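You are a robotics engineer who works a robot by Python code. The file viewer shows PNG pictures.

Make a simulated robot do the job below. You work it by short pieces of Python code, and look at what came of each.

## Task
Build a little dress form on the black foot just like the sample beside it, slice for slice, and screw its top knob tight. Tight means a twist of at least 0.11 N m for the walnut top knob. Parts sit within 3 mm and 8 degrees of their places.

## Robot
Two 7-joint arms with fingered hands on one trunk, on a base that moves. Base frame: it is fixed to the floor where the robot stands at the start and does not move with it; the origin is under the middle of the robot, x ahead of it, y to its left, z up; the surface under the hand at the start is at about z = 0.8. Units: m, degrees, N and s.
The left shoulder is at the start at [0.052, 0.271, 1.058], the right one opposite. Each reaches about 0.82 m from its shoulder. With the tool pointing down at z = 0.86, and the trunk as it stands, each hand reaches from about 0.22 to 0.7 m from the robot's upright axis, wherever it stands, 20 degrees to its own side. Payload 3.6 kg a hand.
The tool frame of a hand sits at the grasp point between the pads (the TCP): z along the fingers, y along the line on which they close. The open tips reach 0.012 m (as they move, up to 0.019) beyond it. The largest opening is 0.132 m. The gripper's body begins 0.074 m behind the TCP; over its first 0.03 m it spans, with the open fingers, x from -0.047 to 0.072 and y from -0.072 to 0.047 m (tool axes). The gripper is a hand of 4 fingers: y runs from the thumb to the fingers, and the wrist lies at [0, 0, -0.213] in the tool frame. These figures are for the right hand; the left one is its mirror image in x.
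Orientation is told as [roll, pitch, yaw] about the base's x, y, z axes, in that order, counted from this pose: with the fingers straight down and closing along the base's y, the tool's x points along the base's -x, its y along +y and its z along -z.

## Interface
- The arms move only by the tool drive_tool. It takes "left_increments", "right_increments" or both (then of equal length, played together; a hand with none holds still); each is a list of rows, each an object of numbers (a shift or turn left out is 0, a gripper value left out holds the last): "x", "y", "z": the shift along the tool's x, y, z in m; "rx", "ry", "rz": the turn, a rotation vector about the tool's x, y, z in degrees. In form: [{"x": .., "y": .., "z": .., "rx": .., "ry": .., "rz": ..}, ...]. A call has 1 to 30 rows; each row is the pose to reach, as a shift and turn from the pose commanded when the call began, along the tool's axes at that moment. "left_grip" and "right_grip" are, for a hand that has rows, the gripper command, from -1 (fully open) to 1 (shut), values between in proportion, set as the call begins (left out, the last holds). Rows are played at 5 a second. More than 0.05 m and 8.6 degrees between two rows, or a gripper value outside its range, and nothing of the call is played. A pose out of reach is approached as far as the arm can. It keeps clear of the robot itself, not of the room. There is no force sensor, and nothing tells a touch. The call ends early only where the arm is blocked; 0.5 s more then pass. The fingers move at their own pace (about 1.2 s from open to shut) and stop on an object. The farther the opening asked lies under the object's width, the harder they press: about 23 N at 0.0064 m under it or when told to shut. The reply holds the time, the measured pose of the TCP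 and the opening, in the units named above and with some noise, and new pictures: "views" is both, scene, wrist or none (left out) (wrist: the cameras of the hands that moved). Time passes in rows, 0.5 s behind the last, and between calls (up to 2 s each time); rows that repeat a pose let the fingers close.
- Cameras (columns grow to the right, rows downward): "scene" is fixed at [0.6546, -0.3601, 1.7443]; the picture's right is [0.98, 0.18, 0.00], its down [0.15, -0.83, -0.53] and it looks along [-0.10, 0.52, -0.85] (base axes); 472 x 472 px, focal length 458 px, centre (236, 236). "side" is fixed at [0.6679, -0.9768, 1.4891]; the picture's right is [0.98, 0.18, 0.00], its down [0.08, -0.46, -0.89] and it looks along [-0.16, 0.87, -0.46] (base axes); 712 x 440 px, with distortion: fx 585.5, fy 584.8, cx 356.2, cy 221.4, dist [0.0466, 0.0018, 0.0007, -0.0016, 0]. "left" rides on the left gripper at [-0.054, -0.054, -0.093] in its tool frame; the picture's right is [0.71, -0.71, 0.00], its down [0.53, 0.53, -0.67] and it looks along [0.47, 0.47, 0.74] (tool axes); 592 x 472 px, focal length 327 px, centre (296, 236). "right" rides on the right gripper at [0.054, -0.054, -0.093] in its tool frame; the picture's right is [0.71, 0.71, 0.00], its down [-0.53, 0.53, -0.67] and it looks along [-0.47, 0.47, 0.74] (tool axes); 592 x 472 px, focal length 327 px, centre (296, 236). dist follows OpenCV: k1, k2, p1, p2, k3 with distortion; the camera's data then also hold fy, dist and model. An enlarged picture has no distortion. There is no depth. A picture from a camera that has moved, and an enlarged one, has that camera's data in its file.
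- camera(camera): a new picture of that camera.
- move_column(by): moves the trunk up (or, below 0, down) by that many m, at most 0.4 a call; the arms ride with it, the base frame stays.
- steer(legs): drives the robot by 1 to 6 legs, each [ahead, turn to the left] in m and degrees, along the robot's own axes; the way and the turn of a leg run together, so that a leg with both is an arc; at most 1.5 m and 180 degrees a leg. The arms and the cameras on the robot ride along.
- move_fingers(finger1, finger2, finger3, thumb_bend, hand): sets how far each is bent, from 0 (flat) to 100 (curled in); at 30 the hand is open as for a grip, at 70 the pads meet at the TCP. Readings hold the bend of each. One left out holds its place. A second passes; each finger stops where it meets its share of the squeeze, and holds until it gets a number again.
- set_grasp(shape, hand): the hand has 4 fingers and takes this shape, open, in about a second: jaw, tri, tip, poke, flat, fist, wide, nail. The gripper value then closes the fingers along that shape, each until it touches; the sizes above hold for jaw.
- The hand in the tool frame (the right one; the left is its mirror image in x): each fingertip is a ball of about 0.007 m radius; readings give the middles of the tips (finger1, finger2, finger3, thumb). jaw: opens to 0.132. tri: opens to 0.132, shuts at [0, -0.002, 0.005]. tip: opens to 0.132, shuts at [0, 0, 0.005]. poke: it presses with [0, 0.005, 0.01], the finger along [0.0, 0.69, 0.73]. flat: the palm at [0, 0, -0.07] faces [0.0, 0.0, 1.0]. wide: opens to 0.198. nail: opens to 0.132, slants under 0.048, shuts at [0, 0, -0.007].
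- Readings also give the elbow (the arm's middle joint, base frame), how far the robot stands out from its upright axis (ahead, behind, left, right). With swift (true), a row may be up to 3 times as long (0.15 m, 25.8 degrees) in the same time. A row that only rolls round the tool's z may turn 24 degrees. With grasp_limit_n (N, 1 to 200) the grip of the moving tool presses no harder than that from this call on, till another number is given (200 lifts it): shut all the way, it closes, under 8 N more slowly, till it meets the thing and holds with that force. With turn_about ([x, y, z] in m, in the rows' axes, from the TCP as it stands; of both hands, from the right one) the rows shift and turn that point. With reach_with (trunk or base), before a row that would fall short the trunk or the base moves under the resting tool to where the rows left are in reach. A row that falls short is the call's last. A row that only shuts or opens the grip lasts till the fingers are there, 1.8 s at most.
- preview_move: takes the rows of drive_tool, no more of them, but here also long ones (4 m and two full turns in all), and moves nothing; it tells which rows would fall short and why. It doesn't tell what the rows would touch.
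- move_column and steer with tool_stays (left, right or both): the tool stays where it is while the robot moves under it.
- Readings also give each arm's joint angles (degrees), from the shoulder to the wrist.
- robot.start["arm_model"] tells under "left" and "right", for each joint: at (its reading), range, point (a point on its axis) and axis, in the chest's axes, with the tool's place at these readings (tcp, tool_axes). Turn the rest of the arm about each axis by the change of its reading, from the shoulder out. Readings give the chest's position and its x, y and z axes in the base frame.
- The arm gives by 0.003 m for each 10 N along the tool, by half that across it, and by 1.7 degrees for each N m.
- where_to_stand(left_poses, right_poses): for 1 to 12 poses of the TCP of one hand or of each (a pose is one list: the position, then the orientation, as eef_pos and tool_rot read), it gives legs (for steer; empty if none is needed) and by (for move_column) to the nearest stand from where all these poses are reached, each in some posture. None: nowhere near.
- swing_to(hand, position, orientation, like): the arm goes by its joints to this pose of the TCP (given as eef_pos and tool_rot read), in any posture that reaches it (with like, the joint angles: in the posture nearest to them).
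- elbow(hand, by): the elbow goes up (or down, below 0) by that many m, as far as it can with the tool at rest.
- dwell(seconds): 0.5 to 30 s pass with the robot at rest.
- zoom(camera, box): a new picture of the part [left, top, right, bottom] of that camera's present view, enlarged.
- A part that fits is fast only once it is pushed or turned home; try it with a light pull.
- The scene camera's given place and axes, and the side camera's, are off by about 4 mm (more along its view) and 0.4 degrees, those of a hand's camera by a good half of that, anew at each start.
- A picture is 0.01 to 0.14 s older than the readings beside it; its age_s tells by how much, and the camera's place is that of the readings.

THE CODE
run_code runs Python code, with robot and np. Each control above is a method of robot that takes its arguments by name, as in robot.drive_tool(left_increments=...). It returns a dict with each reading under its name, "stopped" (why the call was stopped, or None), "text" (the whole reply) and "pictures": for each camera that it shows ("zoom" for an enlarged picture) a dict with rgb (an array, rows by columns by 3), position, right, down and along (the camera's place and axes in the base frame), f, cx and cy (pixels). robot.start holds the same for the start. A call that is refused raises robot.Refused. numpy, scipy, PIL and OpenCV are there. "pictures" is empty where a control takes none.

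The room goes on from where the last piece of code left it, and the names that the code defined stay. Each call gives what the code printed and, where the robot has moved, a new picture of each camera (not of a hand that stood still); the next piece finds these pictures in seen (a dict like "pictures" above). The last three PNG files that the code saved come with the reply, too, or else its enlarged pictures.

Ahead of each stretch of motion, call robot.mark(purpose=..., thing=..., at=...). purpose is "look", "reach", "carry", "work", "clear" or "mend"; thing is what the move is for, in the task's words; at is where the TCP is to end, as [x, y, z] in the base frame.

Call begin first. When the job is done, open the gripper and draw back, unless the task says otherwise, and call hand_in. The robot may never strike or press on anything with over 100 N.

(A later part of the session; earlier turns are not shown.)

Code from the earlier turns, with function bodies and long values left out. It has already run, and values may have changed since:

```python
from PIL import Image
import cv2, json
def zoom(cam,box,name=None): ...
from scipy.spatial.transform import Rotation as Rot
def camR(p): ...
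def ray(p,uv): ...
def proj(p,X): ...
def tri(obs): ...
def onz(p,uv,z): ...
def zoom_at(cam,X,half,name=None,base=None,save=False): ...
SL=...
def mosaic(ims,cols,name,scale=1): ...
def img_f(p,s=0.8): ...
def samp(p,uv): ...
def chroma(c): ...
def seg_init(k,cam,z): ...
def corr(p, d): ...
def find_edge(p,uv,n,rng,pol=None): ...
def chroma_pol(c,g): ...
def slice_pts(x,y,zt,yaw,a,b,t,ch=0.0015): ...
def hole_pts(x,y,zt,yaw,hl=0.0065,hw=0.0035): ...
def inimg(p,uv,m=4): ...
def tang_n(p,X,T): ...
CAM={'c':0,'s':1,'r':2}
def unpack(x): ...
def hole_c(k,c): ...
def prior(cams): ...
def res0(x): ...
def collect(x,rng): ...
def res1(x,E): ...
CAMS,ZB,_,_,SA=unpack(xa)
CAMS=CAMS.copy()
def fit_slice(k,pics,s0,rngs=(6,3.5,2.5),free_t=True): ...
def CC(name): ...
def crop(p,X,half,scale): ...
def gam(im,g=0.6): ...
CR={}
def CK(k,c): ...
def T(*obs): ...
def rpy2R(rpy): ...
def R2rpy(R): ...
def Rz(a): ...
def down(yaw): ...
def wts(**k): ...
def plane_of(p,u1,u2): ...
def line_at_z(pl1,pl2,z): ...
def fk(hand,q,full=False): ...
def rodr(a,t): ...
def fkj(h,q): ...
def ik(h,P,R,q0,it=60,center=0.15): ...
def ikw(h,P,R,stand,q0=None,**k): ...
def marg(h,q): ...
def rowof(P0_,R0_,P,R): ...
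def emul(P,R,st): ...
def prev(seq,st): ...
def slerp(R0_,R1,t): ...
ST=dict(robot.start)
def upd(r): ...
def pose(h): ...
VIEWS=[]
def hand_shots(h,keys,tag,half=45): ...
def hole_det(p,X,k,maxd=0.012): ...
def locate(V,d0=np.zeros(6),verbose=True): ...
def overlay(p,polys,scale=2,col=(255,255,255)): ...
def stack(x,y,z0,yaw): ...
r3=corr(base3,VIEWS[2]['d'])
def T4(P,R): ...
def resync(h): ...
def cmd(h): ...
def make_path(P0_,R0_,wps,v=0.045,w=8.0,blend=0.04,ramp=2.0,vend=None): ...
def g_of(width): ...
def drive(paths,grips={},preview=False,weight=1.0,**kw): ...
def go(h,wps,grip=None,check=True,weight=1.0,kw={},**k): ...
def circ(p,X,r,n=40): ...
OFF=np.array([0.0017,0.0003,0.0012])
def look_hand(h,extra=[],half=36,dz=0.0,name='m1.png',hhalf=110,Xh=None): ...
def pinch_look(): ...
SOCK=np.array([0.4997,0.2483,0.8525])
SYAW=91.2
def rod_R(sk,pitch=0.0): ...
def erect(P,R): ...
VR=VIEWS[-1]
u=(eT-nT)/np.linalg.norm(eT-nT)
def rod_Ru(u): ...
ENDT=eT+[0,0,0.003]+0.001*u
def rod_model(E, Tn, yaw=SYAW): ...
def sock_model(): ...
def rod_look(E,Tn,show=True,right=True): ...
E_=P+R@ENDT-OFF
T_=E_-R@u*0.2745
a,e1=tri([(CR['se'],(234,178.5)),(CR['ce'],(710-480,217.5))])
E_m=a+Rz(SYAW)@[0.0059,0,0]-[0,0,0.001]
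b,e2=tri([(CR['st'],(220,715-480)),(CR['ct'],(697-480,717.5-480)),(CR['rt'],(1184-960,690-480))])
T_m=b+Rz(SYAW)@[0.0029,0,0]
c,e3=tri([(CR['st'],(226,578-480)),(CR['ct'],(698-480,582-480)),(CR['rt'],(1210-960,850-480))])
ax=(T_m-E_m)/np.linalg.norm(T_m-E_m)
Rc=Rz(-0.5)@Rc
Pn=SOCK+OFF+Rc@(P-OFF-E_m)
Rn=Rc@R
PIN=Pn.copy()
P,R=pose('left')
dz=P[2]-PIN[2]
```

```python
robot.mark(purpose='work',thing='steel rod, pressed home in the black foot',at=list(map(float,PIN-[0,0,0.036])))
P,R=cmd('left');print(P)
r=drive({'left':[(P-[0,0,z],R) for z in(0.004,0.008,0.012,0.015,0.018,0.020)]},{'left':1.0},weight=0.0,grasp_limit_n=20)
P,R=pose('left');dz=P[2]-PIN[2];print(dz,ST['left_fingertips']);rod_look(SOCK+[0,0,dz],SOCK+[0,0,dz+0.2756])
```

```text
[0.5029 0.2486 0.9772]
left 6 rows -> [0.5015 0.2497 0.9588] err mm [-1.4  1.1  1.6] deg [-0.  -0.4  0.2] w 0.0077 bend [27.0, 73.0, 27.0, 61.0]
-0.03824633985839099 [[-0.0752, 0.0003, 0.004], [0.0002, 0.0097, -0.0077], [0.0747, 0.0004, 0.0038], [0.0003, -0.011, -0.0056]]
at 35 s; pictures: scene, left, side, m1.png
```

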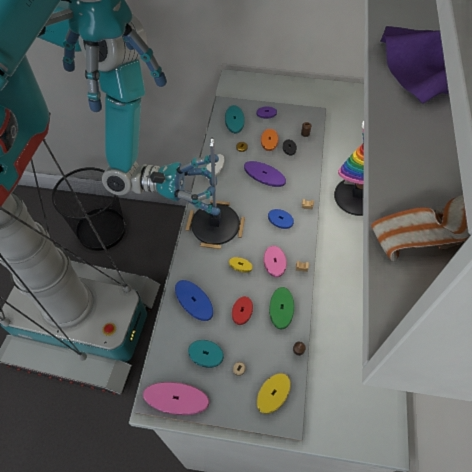

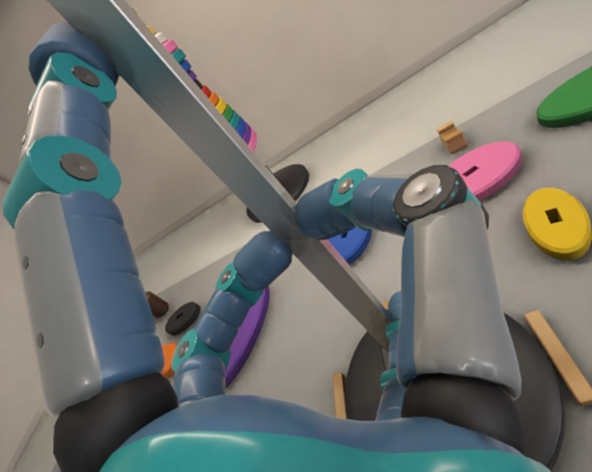

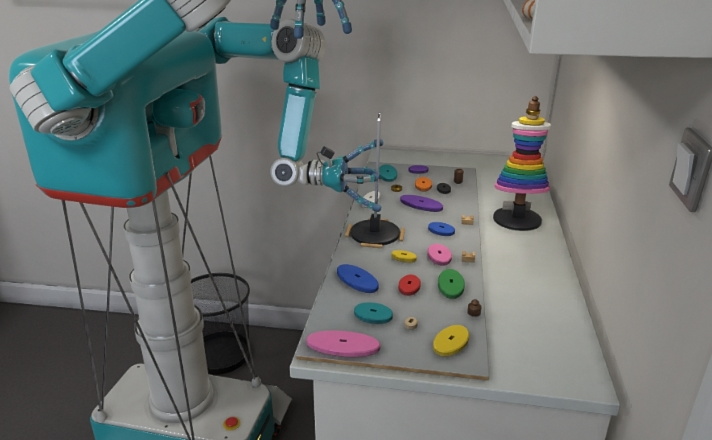

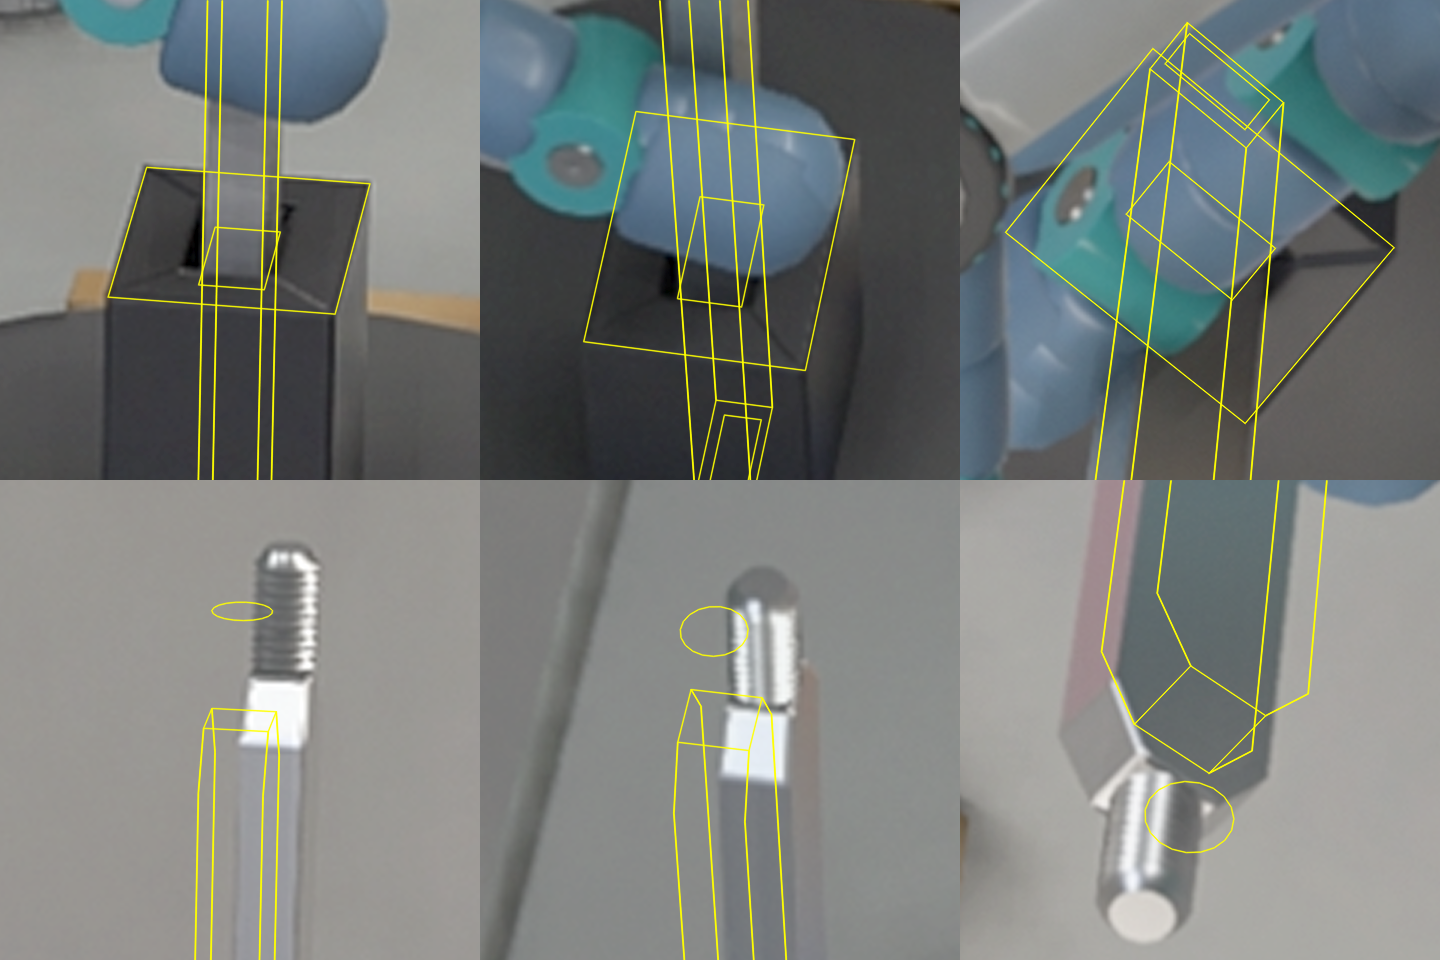

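```python
c,e3=tri([(CR['st'],(288,547-480)),(CR['ct'],(763-480,585-480)),(CR['rt'],(1141-960,916-480))]);print('tip',c,e3,(c-SOCK)*1000,'depth',(0.2869-(c-SOCK)[2])*1000)
# sample's knob top for the final height
ss2=CC('s_sample_top');kt=tri([(ss2,(411,36)),(r3,((884-600)/2+150,(826)/2))]);print('sample knob top',kt)
print('loose knob height',0.8377-ZB)
```

```text
tip [0.5038 0.2482 1.1059] [0.1, 0.2, 0.1] [  4.0668  -0.0501 253.3713] depth 33.52872928562062
sample knob top (array([0.8413, 0.4025, 1.1165]), [0.2, 0.2])
loose knob height 0.030756476671192967
at 35 s; pictures: none, as the robot has not moved
```

```python
def tip_auto(X0,cams='scr',show=None):
    ims=[];br=robot.camera(camera='right')['pictures']['right']
    for c,cam in(('s','side'),('c','scene'),('r','right')):
        q=zoom_at(cam,X0,36 if c=='s' else 39,base=br if c=='r' else None)
        q=corr(q,CAMS[CAM[c]] if c!='r' else VR['d']);CR[c+'t']=crop(q,X0,60 if c!='r' else 80,4 if c!='r' else 3);ims.append(CR[c+'t']['rgb'])
    mosaic(ims,3,show or 'm1.png')
TIP0=c.copy();TEMPL={k:CR[k] for k in('st','ct','rt')};TPIX={'st':(288,67),'ct':(283,105),'rt':(181,436)}
def tip_track(X0):
    tip_auto(X0);obs=[]
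    for k in TEMPL:
        u,v=TPIX[k];im=TEMPL[k]['rgb'];box=(u-45,v-15,u+45,v+130) if k!='rt' else (u-55,v-110,u+55,v+35)
        t=im[box[1]:box[3],box[0]:box[2]];m=cv2.matchTemplate(CR[k]['rgb'],t,cv2.TM_CCOEFF_NORMED);_,sc,_,loc=cv2.minMaxLoc(m)
        if sc>0.6: obs.append((CR[k],(loc[0]+u-box[0],loc[1]+v-box[1])))
    X,e=tri(obs);print('tip',((X-SOCK)*1000).round(2),e);return X
P,R=cmd('left')
r=drive({'left':[(P+[-0.0018,0,0.001],R),(P+[-0.002,0,-0.001],R),(P+[-0.002,0,-0.003],R),(P+[-0.002,0,-0.005],R)]},weight=0.0)
print(ST['left_fingertips']);X=tip_track(SOCK+[0,0,0.245])
```

```text
left 4 rows -> [0.5005 0.249  0.9547] err mm [-0.4  0.4  2.5] deg [-0.  -0.5  0.2] w 0.0076 bend [27.0, 73.0, 27.0, 61.0]
[[-0.0752, 0.0003, 0.004], [0.0002, 0.0097, -0.0077], [0.0747, 0.0004, 0.0038], [0.0003, -0.011, -0.0056]]
tip [  4.59   0.28 253.42] [0.1, 0.1, 0.1]
at 36 s; pictures: scene, left, side, m1.png
```

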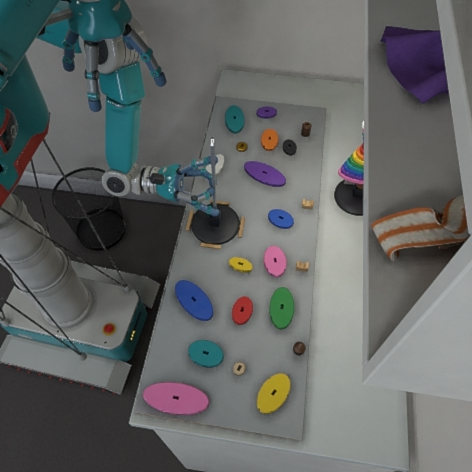

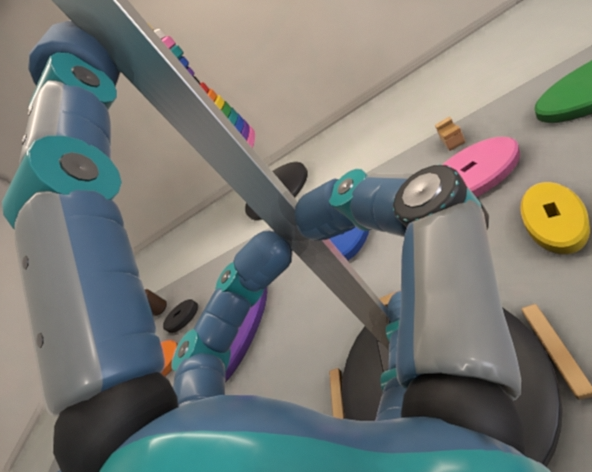

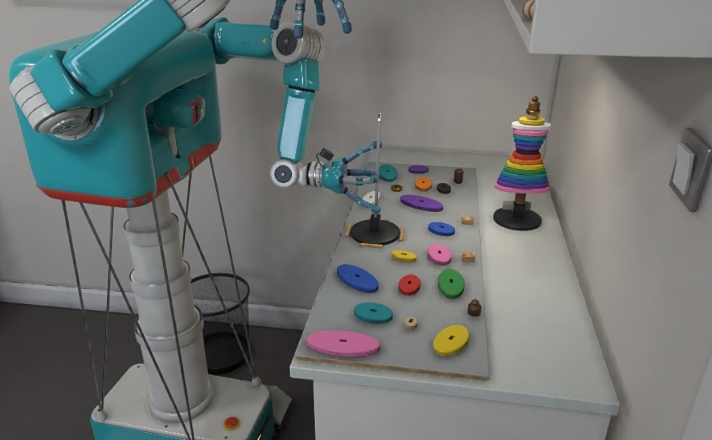

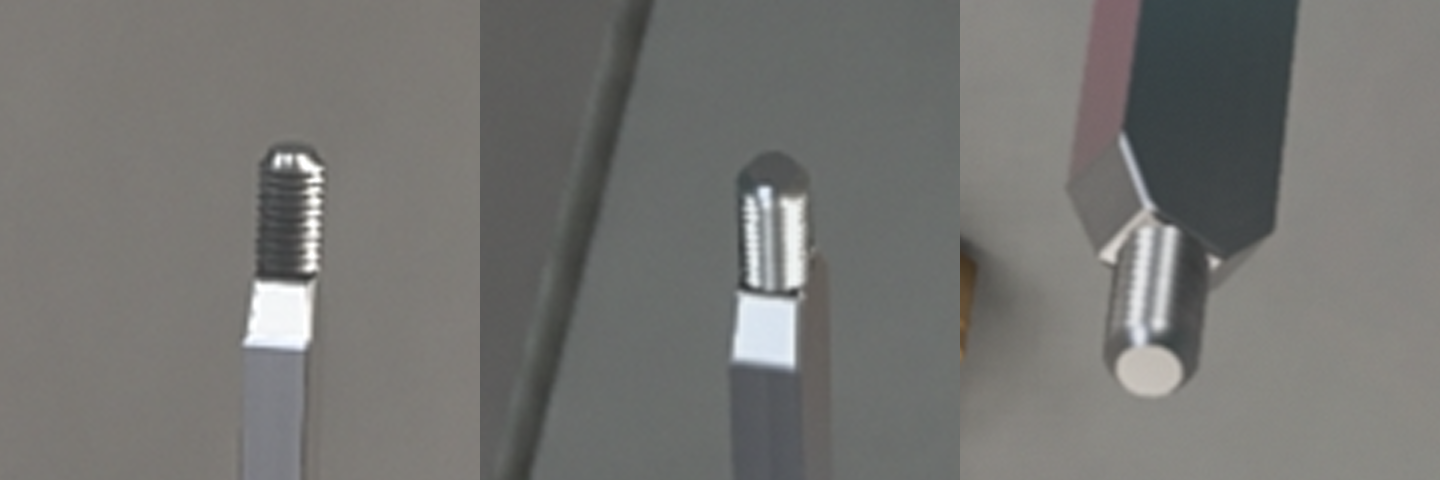

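```python
robot.mark(purpose='work',thing='steel rod, light pull to check the fit',at=[0.5005,0.249,0.961])
P,R=cmd('left')
r=drive({'left':[(P+[0,0,0.003],R),(P+[0,0,0.006],R),(P+[0,0,0.009],R)]},{'left':1.0},weight=0.0,grasp_limit_n=12)
print(ST['left_fingertips']);X=tip_track(SOCK+[0,0,0.245])
zoom_at('side',SOCK-[0,0,0.02],36,'s_foot2');Image.fromarray(overlay(CC('s_foot2'),sock_model(),1.5,(255,255,0))).save('m2.png')
```

```text
left 3 rows -> [0.4997 0.2507 0.9606] err mm [-1.2  2.1 -0.6] deg [-0.3 -0.1 -0.1] w 0.0078 bend [27.0, 73.0, 27.0, 61.0]
[[-0.0752, 0.0003, 0.004], [0.0002, 0.0097, -0.0077], [0.0747, 0.0004, 0.0038], [0.0003, -0.011, -0.0056]]
tip [  5.5    1.78 259.12] [0.1, 0.4, 0.5]
at 37 s; pictures: scene, left, side, m1.png, m2.png
```

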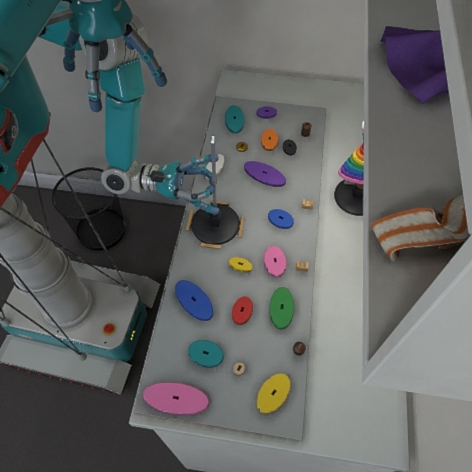

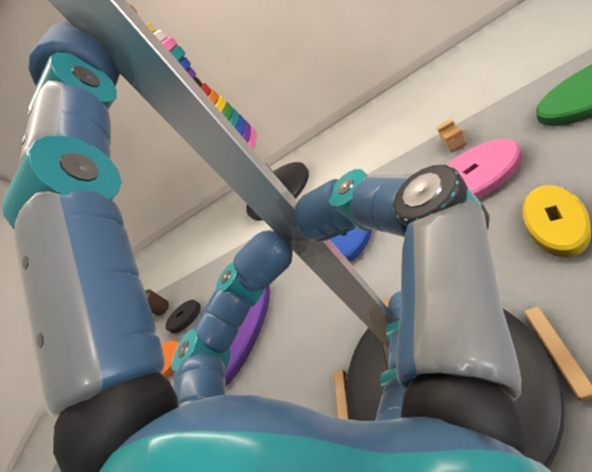

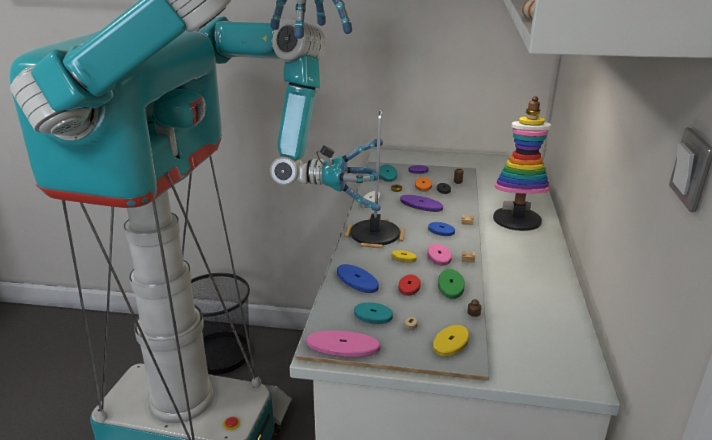

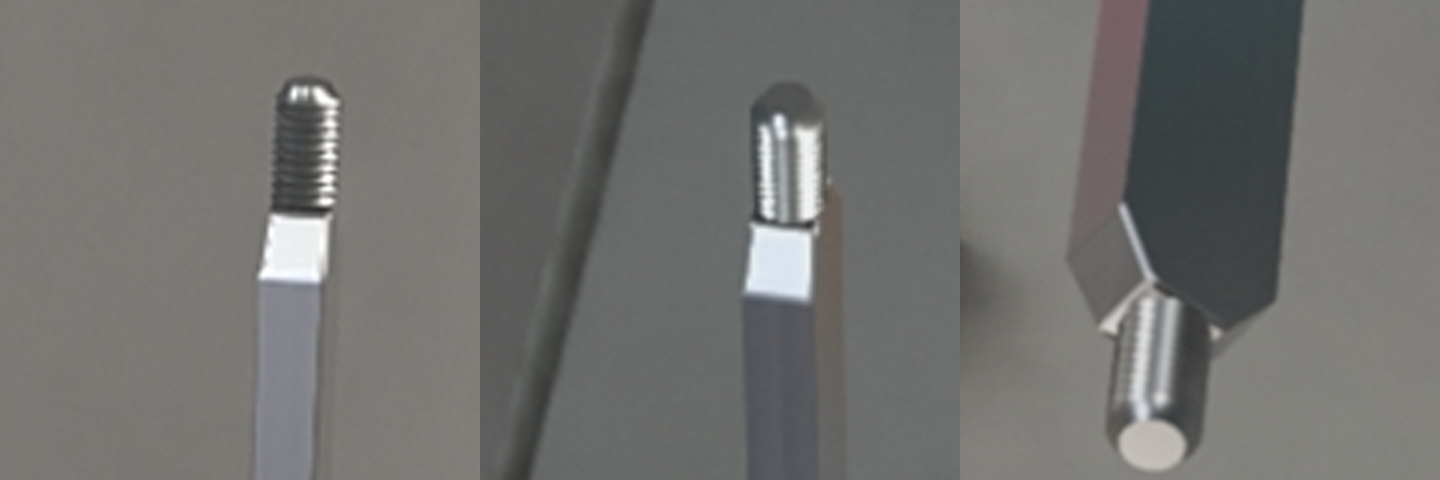

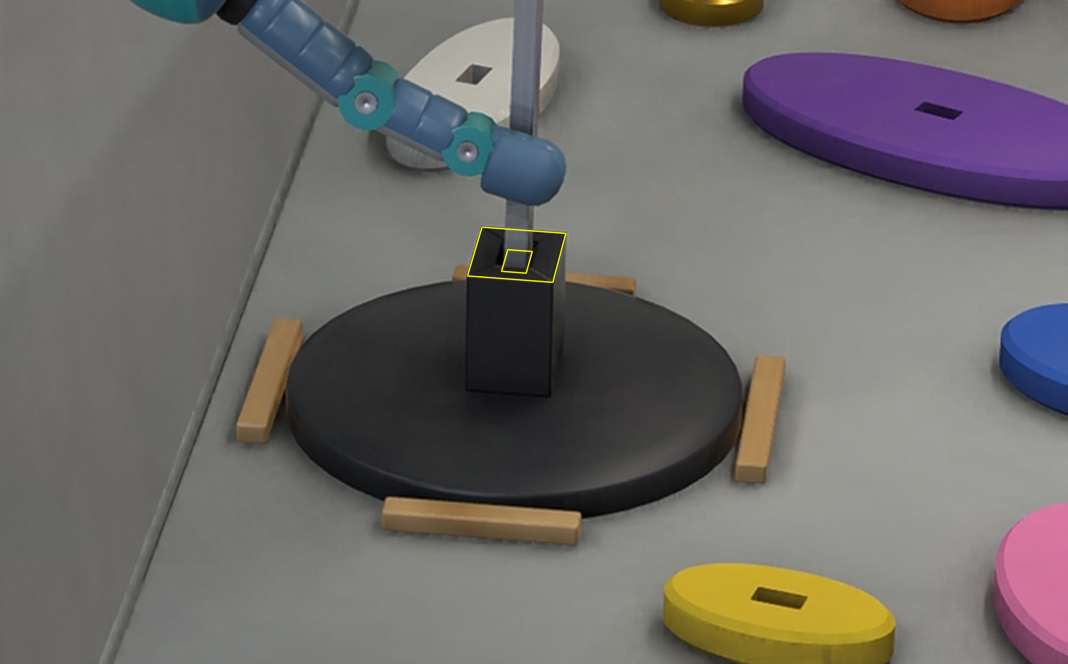

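```python
P,R=cmd('left');hd=np.radians(ST['robot x, y, heading'][2]);fw=np.array([np.cos(hd),np.sin(hd),0])
SP=np.array([0.6884,0.5909,0.8468]);SPANG=18.0
E=SP+OFF-0.2*fw;E[2]=0.93
P1=P+[0,0,-0.0035]
wps=[(P1+[-0.032,0,0.012],R),(P1+[-0.035,0.09,0.06],slerp(R,down(63),0.15)),(np.array([0.47,0.50,1.0]),slerp(R,down(63),0.7)),(E,down(63))]
p=make_path(P1,R,wps,v=0.04,w=7.5,blend=0.02)
rod=np.array([SOCK+OFF+[0,0,z] for z in np.linspace(0,0.26,27)])
tipsL=np.array([[0.095,0,-0.008],[-0.095,0,-0.008],[0,0.04,0],[0,-0.04,0]])
print([int(1000*min(np.linalg.norm(rod-(a+b@t),axis=1).min() for t in tipsL)) for a,b in p])
if 'every row' in drive({'left':p},preview=True):
    robot.mark(purpose='carry',thing='steel rod into the black foot',at=list(map(float,P1)))
    r=drive({'left':[(P1,R)]},weight=0.0)
    robot.mark(purpose='clear',thing='steel rod',at=list(map(float,E)))
    r=drive({'left':[(P1,R)]+p},{'left':g_of(0.06)},grasp_limit_n=200)
    X=tip_track(SOCK+[0,0,0.245])
```

```text
[23, 41, 31, 50, 73, 93, 115, 137, 158, 173, 187, 202, 218, 236, 254, 269, 274]
preview 17 rows: every row is in reach
left 1 rows -> [0.5007 0.2506 0.9578] err mm [-0.2  2.   0.1] deg [-0.  -0.2 -0.1] w 0.0079 bend [27.0, 73.0, 27.0, 61.0]
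left 18 rows -> [0.4908 0.6008 0.9305] err mm [ 0.4 -1.2  0.5] deg [-0.3 -0.3 -0.2] w 0.0602 bend [5.0, 53.0, 5.0, 42.0]
tip [ -0.19  -0.32 253.83] [0.1, 0.5, 0.7]
at 43 s; pictures: scene, left, side, m1.png
```

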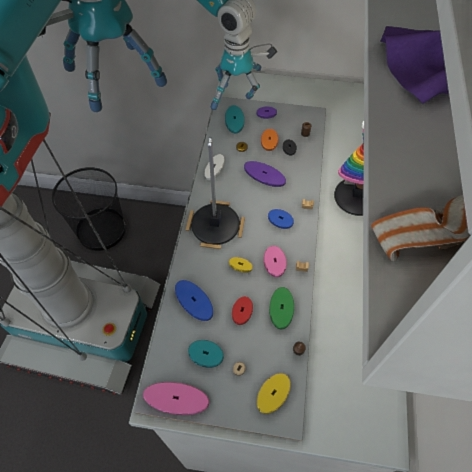

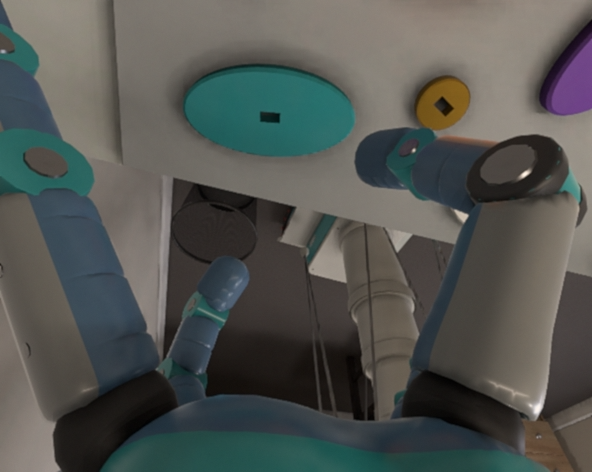

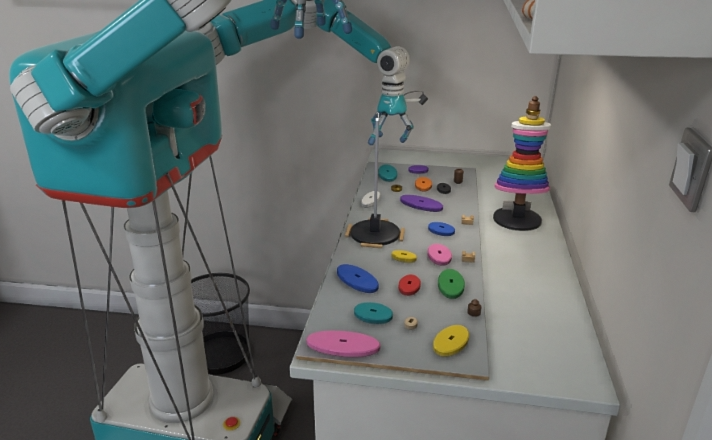

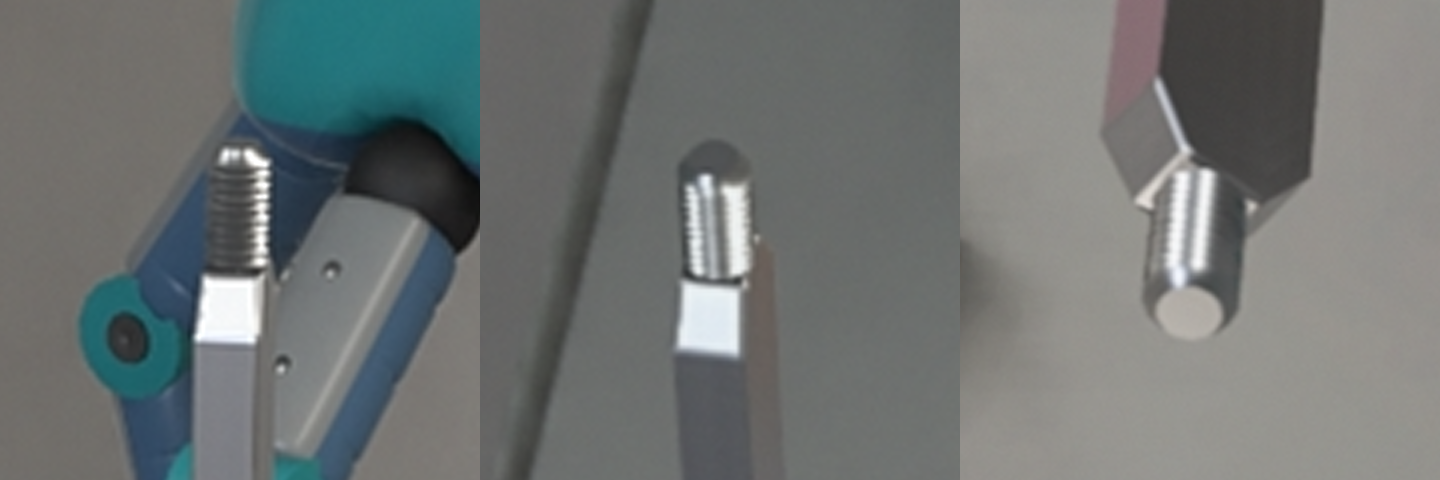

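```python
o=hand_shots('left',['teal_L','brass','purple_L'],'l_back2',half=90);locate(VIEWS[-1],np.r_[0,0,-0.004,0,0,0])
robot.mark(purpose='reach',thing='steel rod, to press it home',at=[0.501,0.249,1.045])
r=upd(robot.steer(legs=[[0.195,0]]));print(r['text'])
resync('left');resync('right')
o=hand_shots('left',SL,'l_sp',half=70);locate(VIEWS[-1],np.r_[0,0,-0.004,0,0,0]);print(VIEWS[-1]['used']);VL=VIEWS[-1]
o=hand_shots('right',SL,'r_fw');locate(VIEWS[-1]);VR=VIEWS[-1]
```

```text
l_back2 2 [ 1.4  0.5 -4.9] [-0.72 -0.01  0.41] rms 0.51 sd [1.39 1.26 0.66]
time_s: 45.3
left_eef_pos: [0.6861, 0.5925, 0.9286]
left_tool_rot: [-0.2, 0.1, 63.1]
left_grip_width: 0.0602
left_shape: nail
left_bend: [5.0, 53.0, 5.0, 42.0]
left_fingertips: [[-0.0962, 0.0005, -0.0084], [-0.0002, 0.037, -0.0017], [0.0964, 0.0006, -0.0097], [0.0003, -0.0364, -0.001]]
left_joint angles: [96.0, 70.6, -115.9, 80.5, -65.5, 62.1, -5.9]
left_elbow: [0.4274, 0.6609, 1.2693]
right_eef_pos: [0.572, 0.1693, 1.2972]
right_tool_rot: [0.0, 0.4, -2.9]
right_grip_width: 0.1318
right_shape: jaw
right_bend: [30.0, 30.0, 30.0, 30.0]
right_fingertips: [[0.0723, 0.0003, 0.0052], [-0.0002, 0.0719, 0.0039], [-0.0713, -0.0001, 0.0048], [-0.0006, -0.0731, 0.0041]]
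right_joint angles: [125.0, 20.8, -64.1, 51.7, 113.8, -115.4, -23.0]
right_elbow: [0.4355, -0.0471, 1.3755]
trunk travel left (down, up): [-0.449, 0.226]
robot x, y, heading: [0.1501, 0.1781, -2.9]
stands out: [0.612, 0.259, 0.573, 0.343]
chest position: [0.1581, 0.1775, 1.1716]
chest axes: [[0.9984, -0.0509, -0.0234], [0.0509, 0.9987, -0.0001], [0.0234, -0.0011, 0.9997]]
l_sp 4 [-0.9 -3.5 -5.3] [0.11 0.41 0.22] rms 0.42 sd [0.41 0.45 0.47]
['orange', 'purple_S', 'white', 'brass']
r_fw 7 [-3.2 -0.6  0.3] [ 0.09 -0.03 -0.07] rms 0.3 sd [1.3  0.73 0.51]
at 45 s; pictures: scene, right, left, side, 344_zoom.png, 345_zoom.png, 346_zoom.png
```

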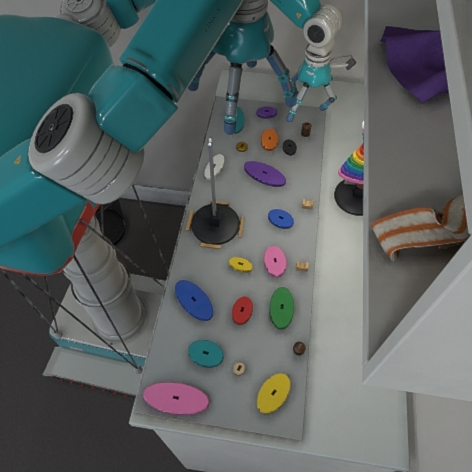

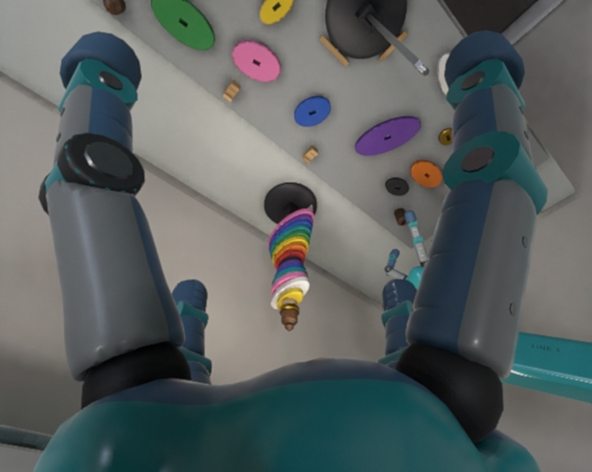

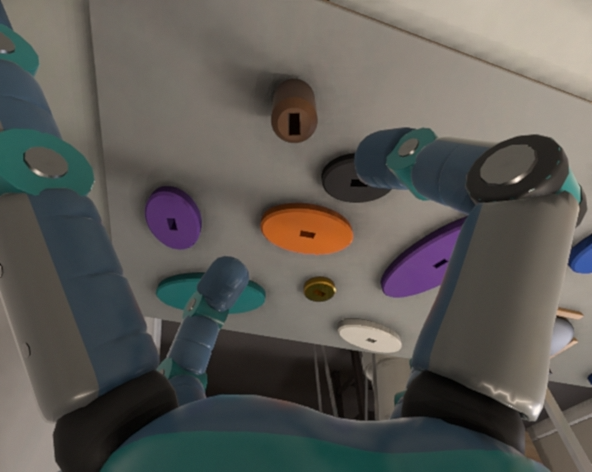

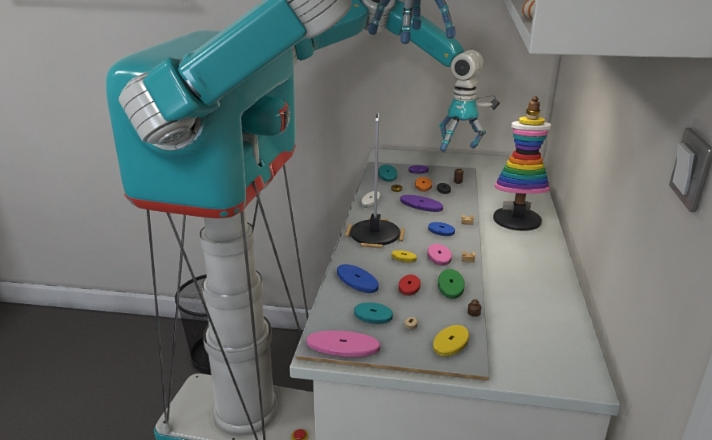

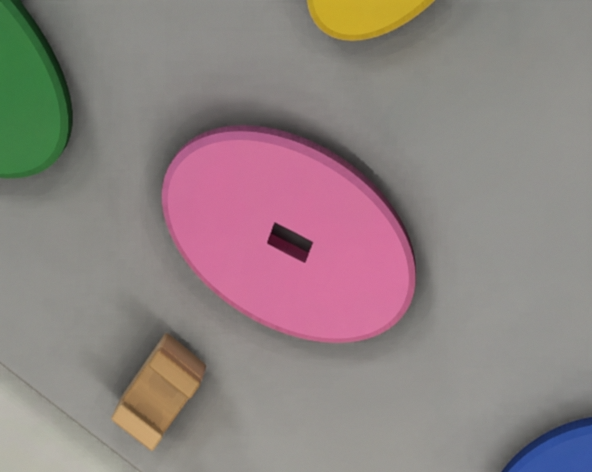

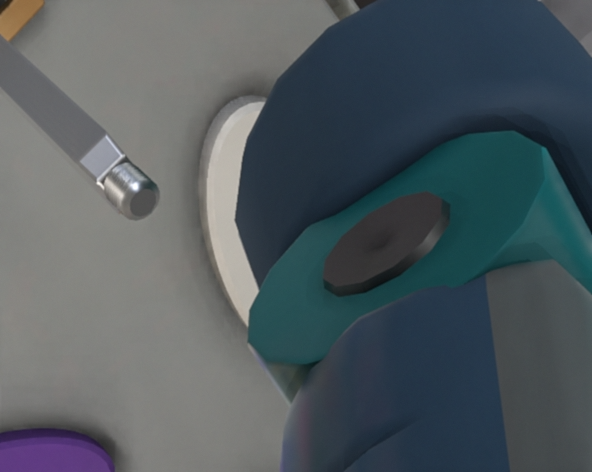

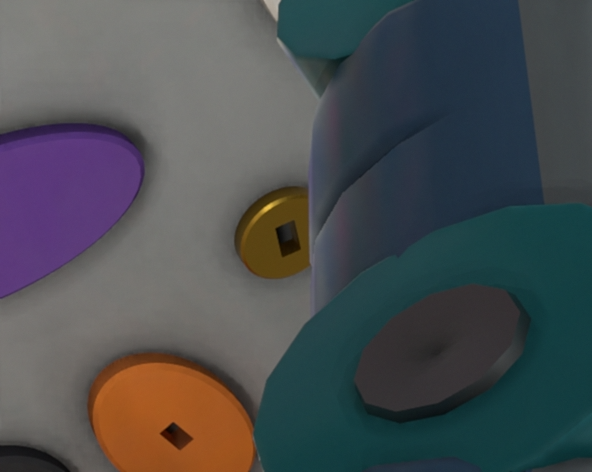

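```python
TIP=SOCK+[0,0,0.2537]
G=TIP+OFF-[0,0,0.062]
r=go('right',[(TIP+OFF+[0,0,0.075],down(1.2)),(G,down(1.2))],grip=g_of(0.04),v=0.035,blend=0.03)
print(ST['right_fingertips'],ST['right_joint angles'])
look_hand('right',dz=0.03,hhalf=150)
```

```text
preview 11 rows: every row is in reach
right 11 rows -> [0.5008 0.2491 1.0459] err mm [-0.6  0.5  0.5] deg [-0.1 -0.2 -0. ] w 0.04 bend [58.0, 58.0, 58.0, 58.0]
[[0.026, -0.001, 0.0044], [0.0007, 0.0267, 0.0052], [-0.0277, -0.0002, 0.0054], [0.0006, -0.0268, 0.005]] [109.9, 14.2, -79.3, 86.9, 107.2, -83.1, -0.3]
at 49 s; pictures: scene, right, side, m1.png
```

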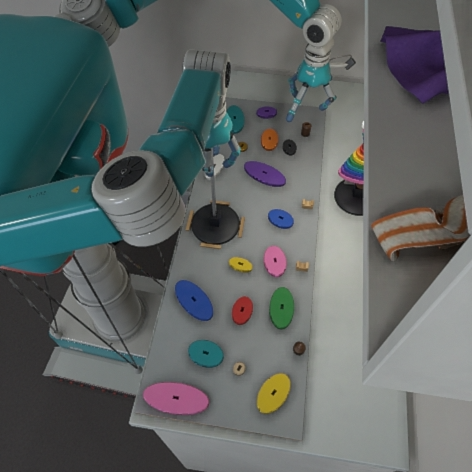

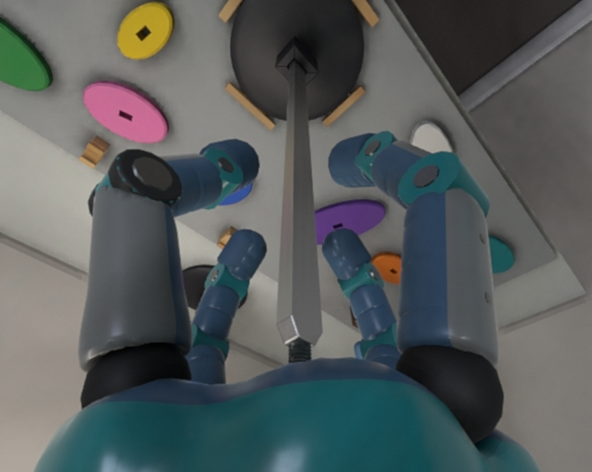

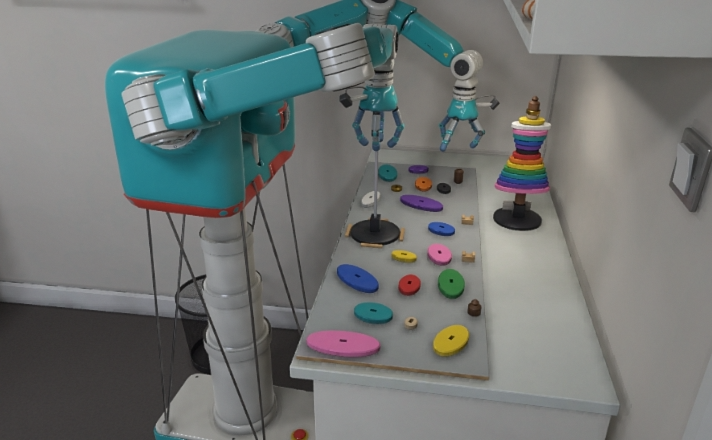

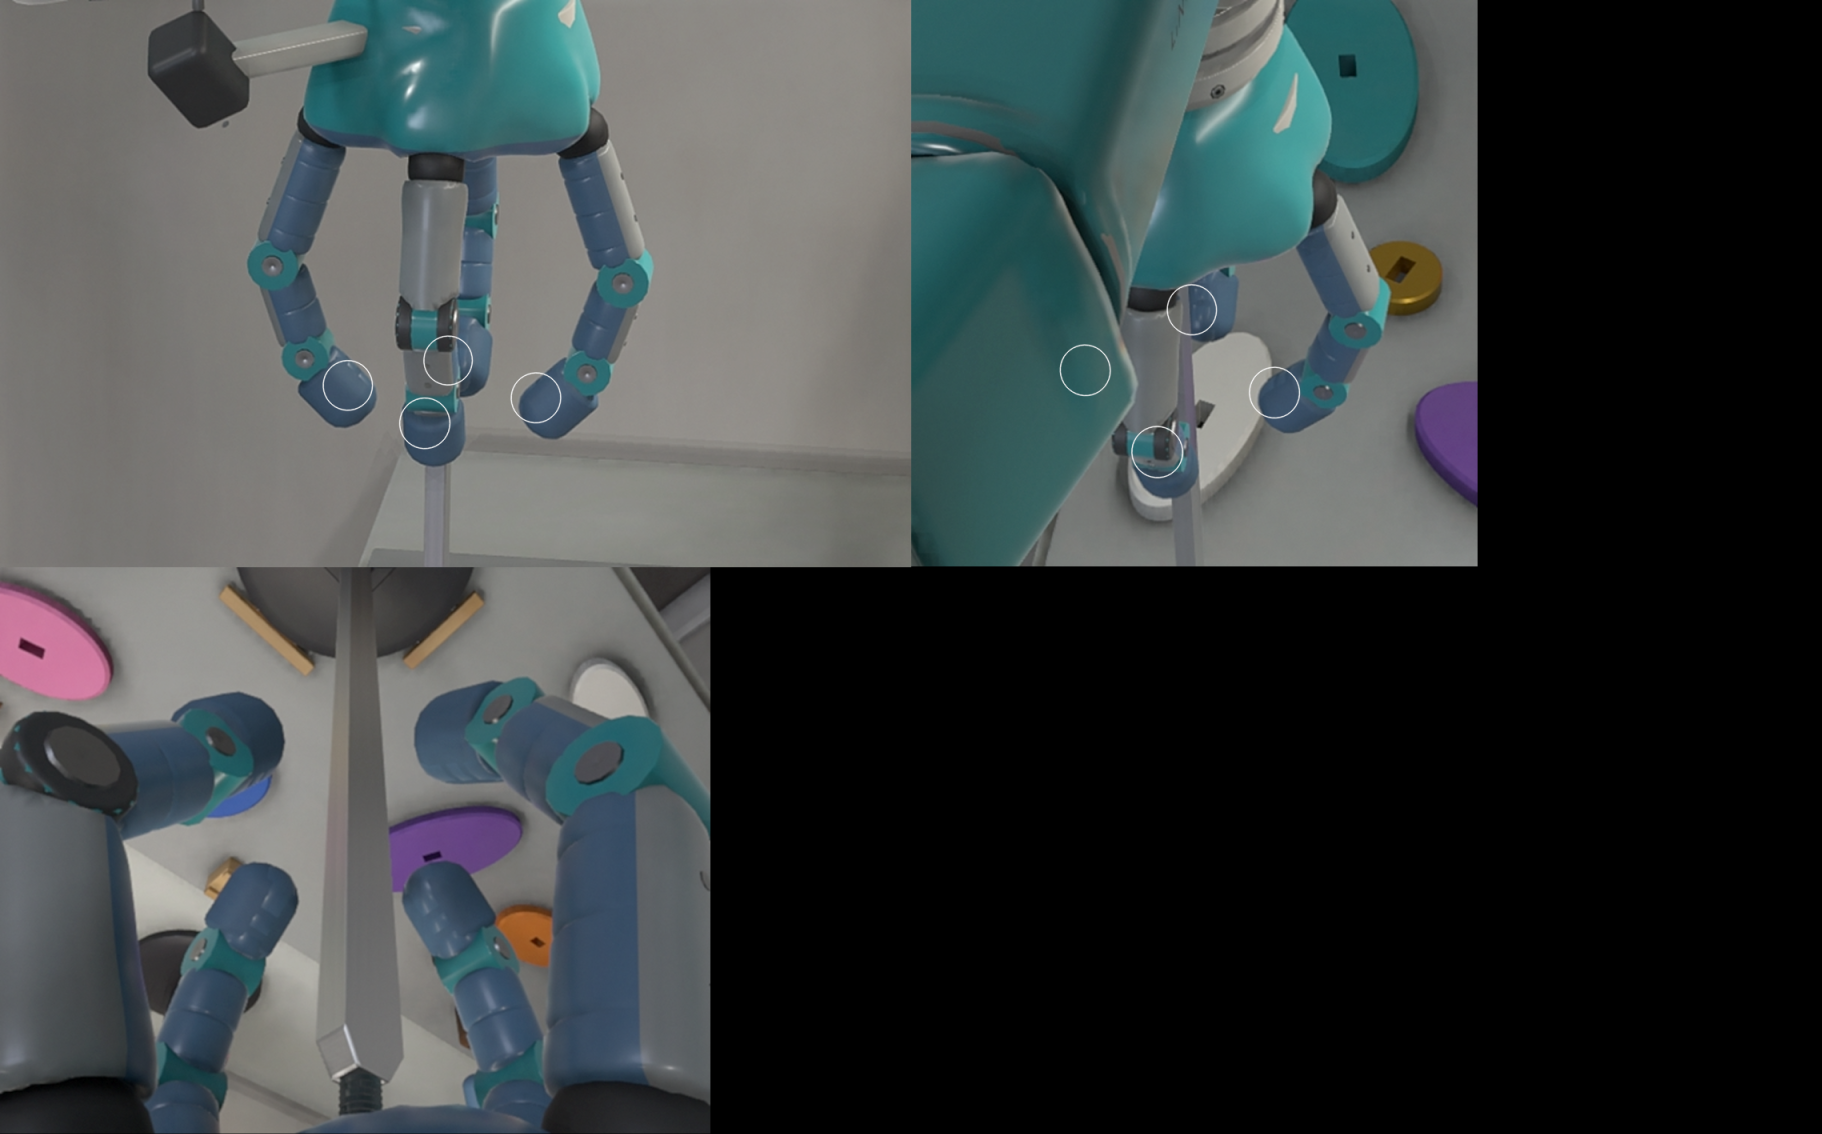

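```python
o=hand_shots('right',SL,'r_rod',half=60);locate(VIEWS[-1],np.r_[-0.002,0,0,0,0,0]);print(VIEWS[-1]['used'])
def side_rod(name):
    zoom_at('side',TIP-[0,0,0.03],36,name);return CC(name)
robot.mark(purpose='work',thing='steel rod, pressed home in the black foot',at=[0.499,0.248,1.04])
P,R=cmd('right');P1=P+[-0.002,-0.001,0]
r=drive({'right':[(P1,R)]*3},{'right':1.0},weight=0.3,grasp_limit_n=200);print(ST['right_fingertips'])
b=robot.camera(camera='right')['pictures']['right'];ha=zoom_at('right',pose('right')[0]+[0,0,0.03],120,base=b);sa_=side_rod('s_a')
r=drive({'right':[(P1-[0,0,z],R) for z in(0.003,0.006,0.009,0.012)]},weight=0.0);print(ST['right_fingertips'])
b=robot.camera(camera='right')['pictures']['right'];hb=zoom_at('right',pose('right')[0]+[0,0,0.03],120,base=b);sb_=side_rod('s_b')
mosaic([ha['rgb'],sa_['rgb'],hb['rgb'],sb_['rgb']],2,'m1.png')
```

```text
r_rod 4 [-2.  -2.2 -0.7] [ 0.2  -0.13  0.07] rms 0.3 sd [0.91 0.61 0.72]
['purple_L', 'orange', 'pink_S', 'yellow_S']
right 3 rows -> [0.4988 0.2466 1.0459] err mm [-0.2 -1.4  0.1] deg [-0.  -0.1 -0. ] w 0.0135 bend [65.0, 65.0, 65.0, 66.0]
[[0.0144, -0.0006, 0.0058], [-0.0003, 0.0137, 0.006], [-0.0144, -0.0008, 0.006], [0.0002, -0.0141, 0.0047]]
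right 4 rows -> [0.496  0.2513 1.0418] err mm [-3.   3.3  8. ] deg [ 0.3 -0.4 -0.1] w 0.0053 bend [71.0, 69.0, 70.0, 67.0]
[[0.0062, 0.0, 0.0045], [0.0005, 0.0092, 0.0051], [-0.007, -0.0006, 0.0048], [0.0001, -0.0107, 0.0051]]
at 51 s; pictures: scene, right, side, m1.png
```

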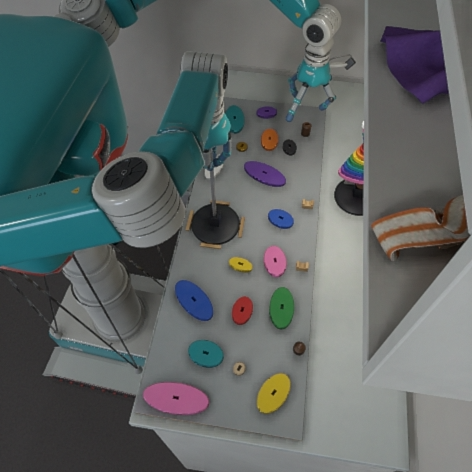

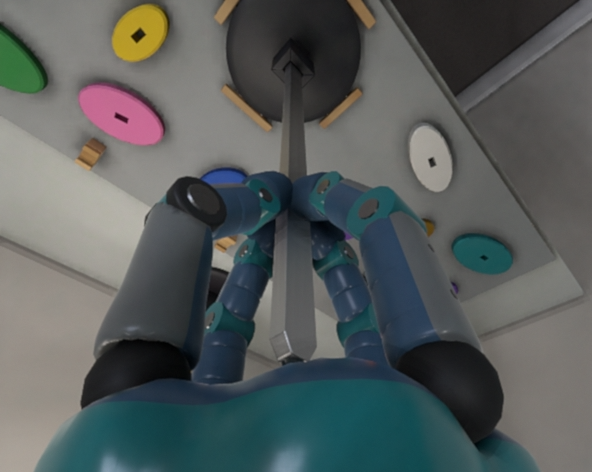

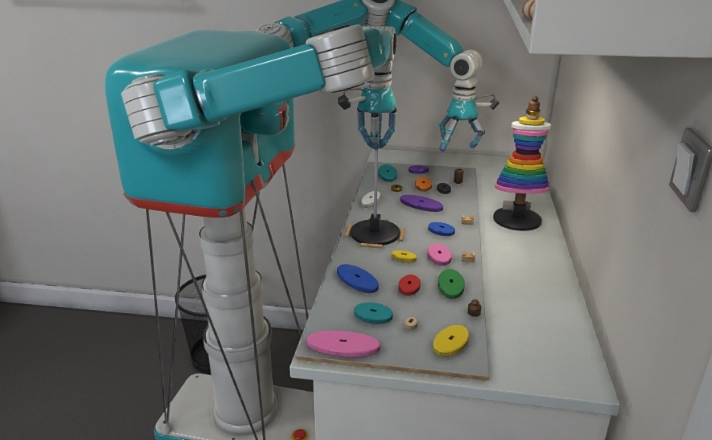

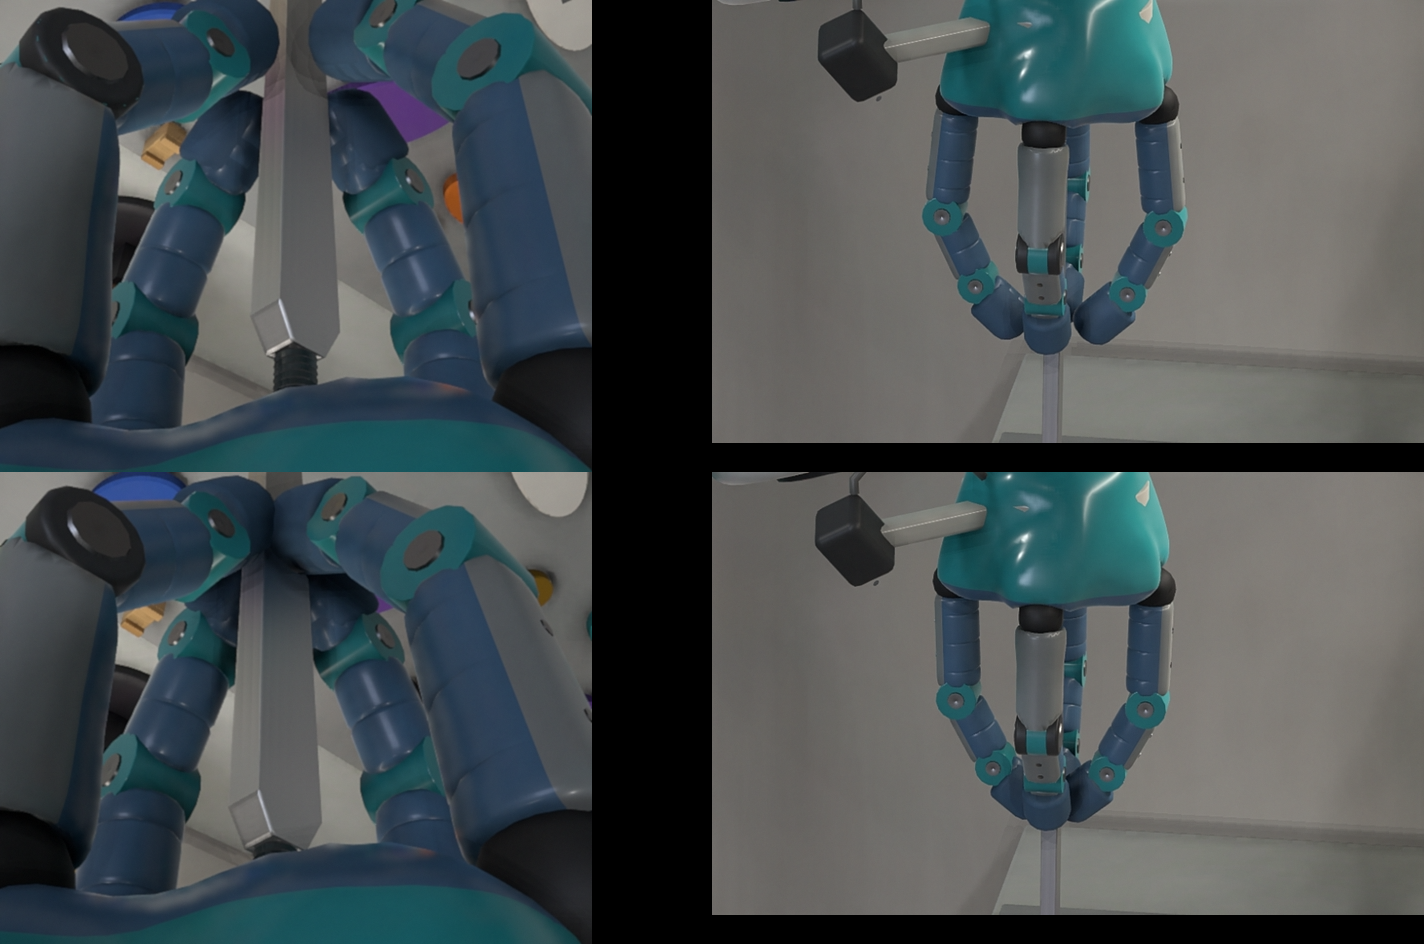

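```python
def foot_shot(name):
    zoom_at('side',SOCK-[0,0,0.02],36,name);return CC(name)
fa=foot_shot('s_fa')
o=hand_shots('right',SL,'r_press',half=60);locate(VIEWS[-1],np.r_[-0.002,-0.001,0,0,0,0]);Vp=VIEWS[-1]
hp=zoom_at('right',pose('right')[0]+[0,0,0.042],45,base=Vp['base'])
robot.mark(purpose='work',thing='steel rod, light pull to check the fit',at=[0.499,0.248,1.045])
P,R=cmd('right');print(P)
r=drive({'right':[(P+[0,0,z],R) for z in(0.004,0.008,0.010,0.012)]},weight=0.0);print(ST['right_fingertips'])
fb=foot_shot('s_fb')
o=hand_shots('right',SL,'r_pull',half=60);locate(VIEWS[-1],np.r_[-0.002,-0.001,0,0,0,0]);Vq=VIEWS[-1]
hq=zoom_at('right',pose('right')[0]+[0,0,0.042],45,base=Vq['base'])
for V in(Vp,Vq): print(V['base']['position']+V['d'][:3])
mosaic([hp['rgb'],gam(fa['rgb'],0.7),hq['rgb'],gam(fb['rgb'],0.7)],2,'m1.png')
print(cv2.phaseCorrelate(fa['rgb'][150:400,150:560].mean(-1),fb['rgb'][150:400,150:560].mean(-1)))
```

```text
r_press 4 [-1.8 -1.9  1.2] [ 0.08 -0.05  0.02] rms 0.32 sd [0.63 0.33 0.34]
[0.499  0.248  1.0338]
right 4 rows -> [0.4972 0.2479 1.0454] err mm [-1.8 -0.1 -0.4] deg [-0.   0.   0.1] w 0.0052 bend [71.0, 69.0, 70.0, 67.0]
[[0.0062, 0.0, 0.0045], [0.0005, 0.0092, 0.0051], [-0.007, -0.0006, 0.0048], [0.0001, -0.0107, 0.0051]]
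r_pull 4 [-2.6 -1.2  0.2] [ 0.08 -0.04 -0.04] rms 0.33 sd [0.64 0.33 0.33]
[0.442  0.1921 1.1345]
[0.4415 0.1911 1.1387]
((-0.024590024786363074, -0.020162599151916538), 0.9719599923765802)
at 52 s; pictures: scene, right, side, m1.png
```

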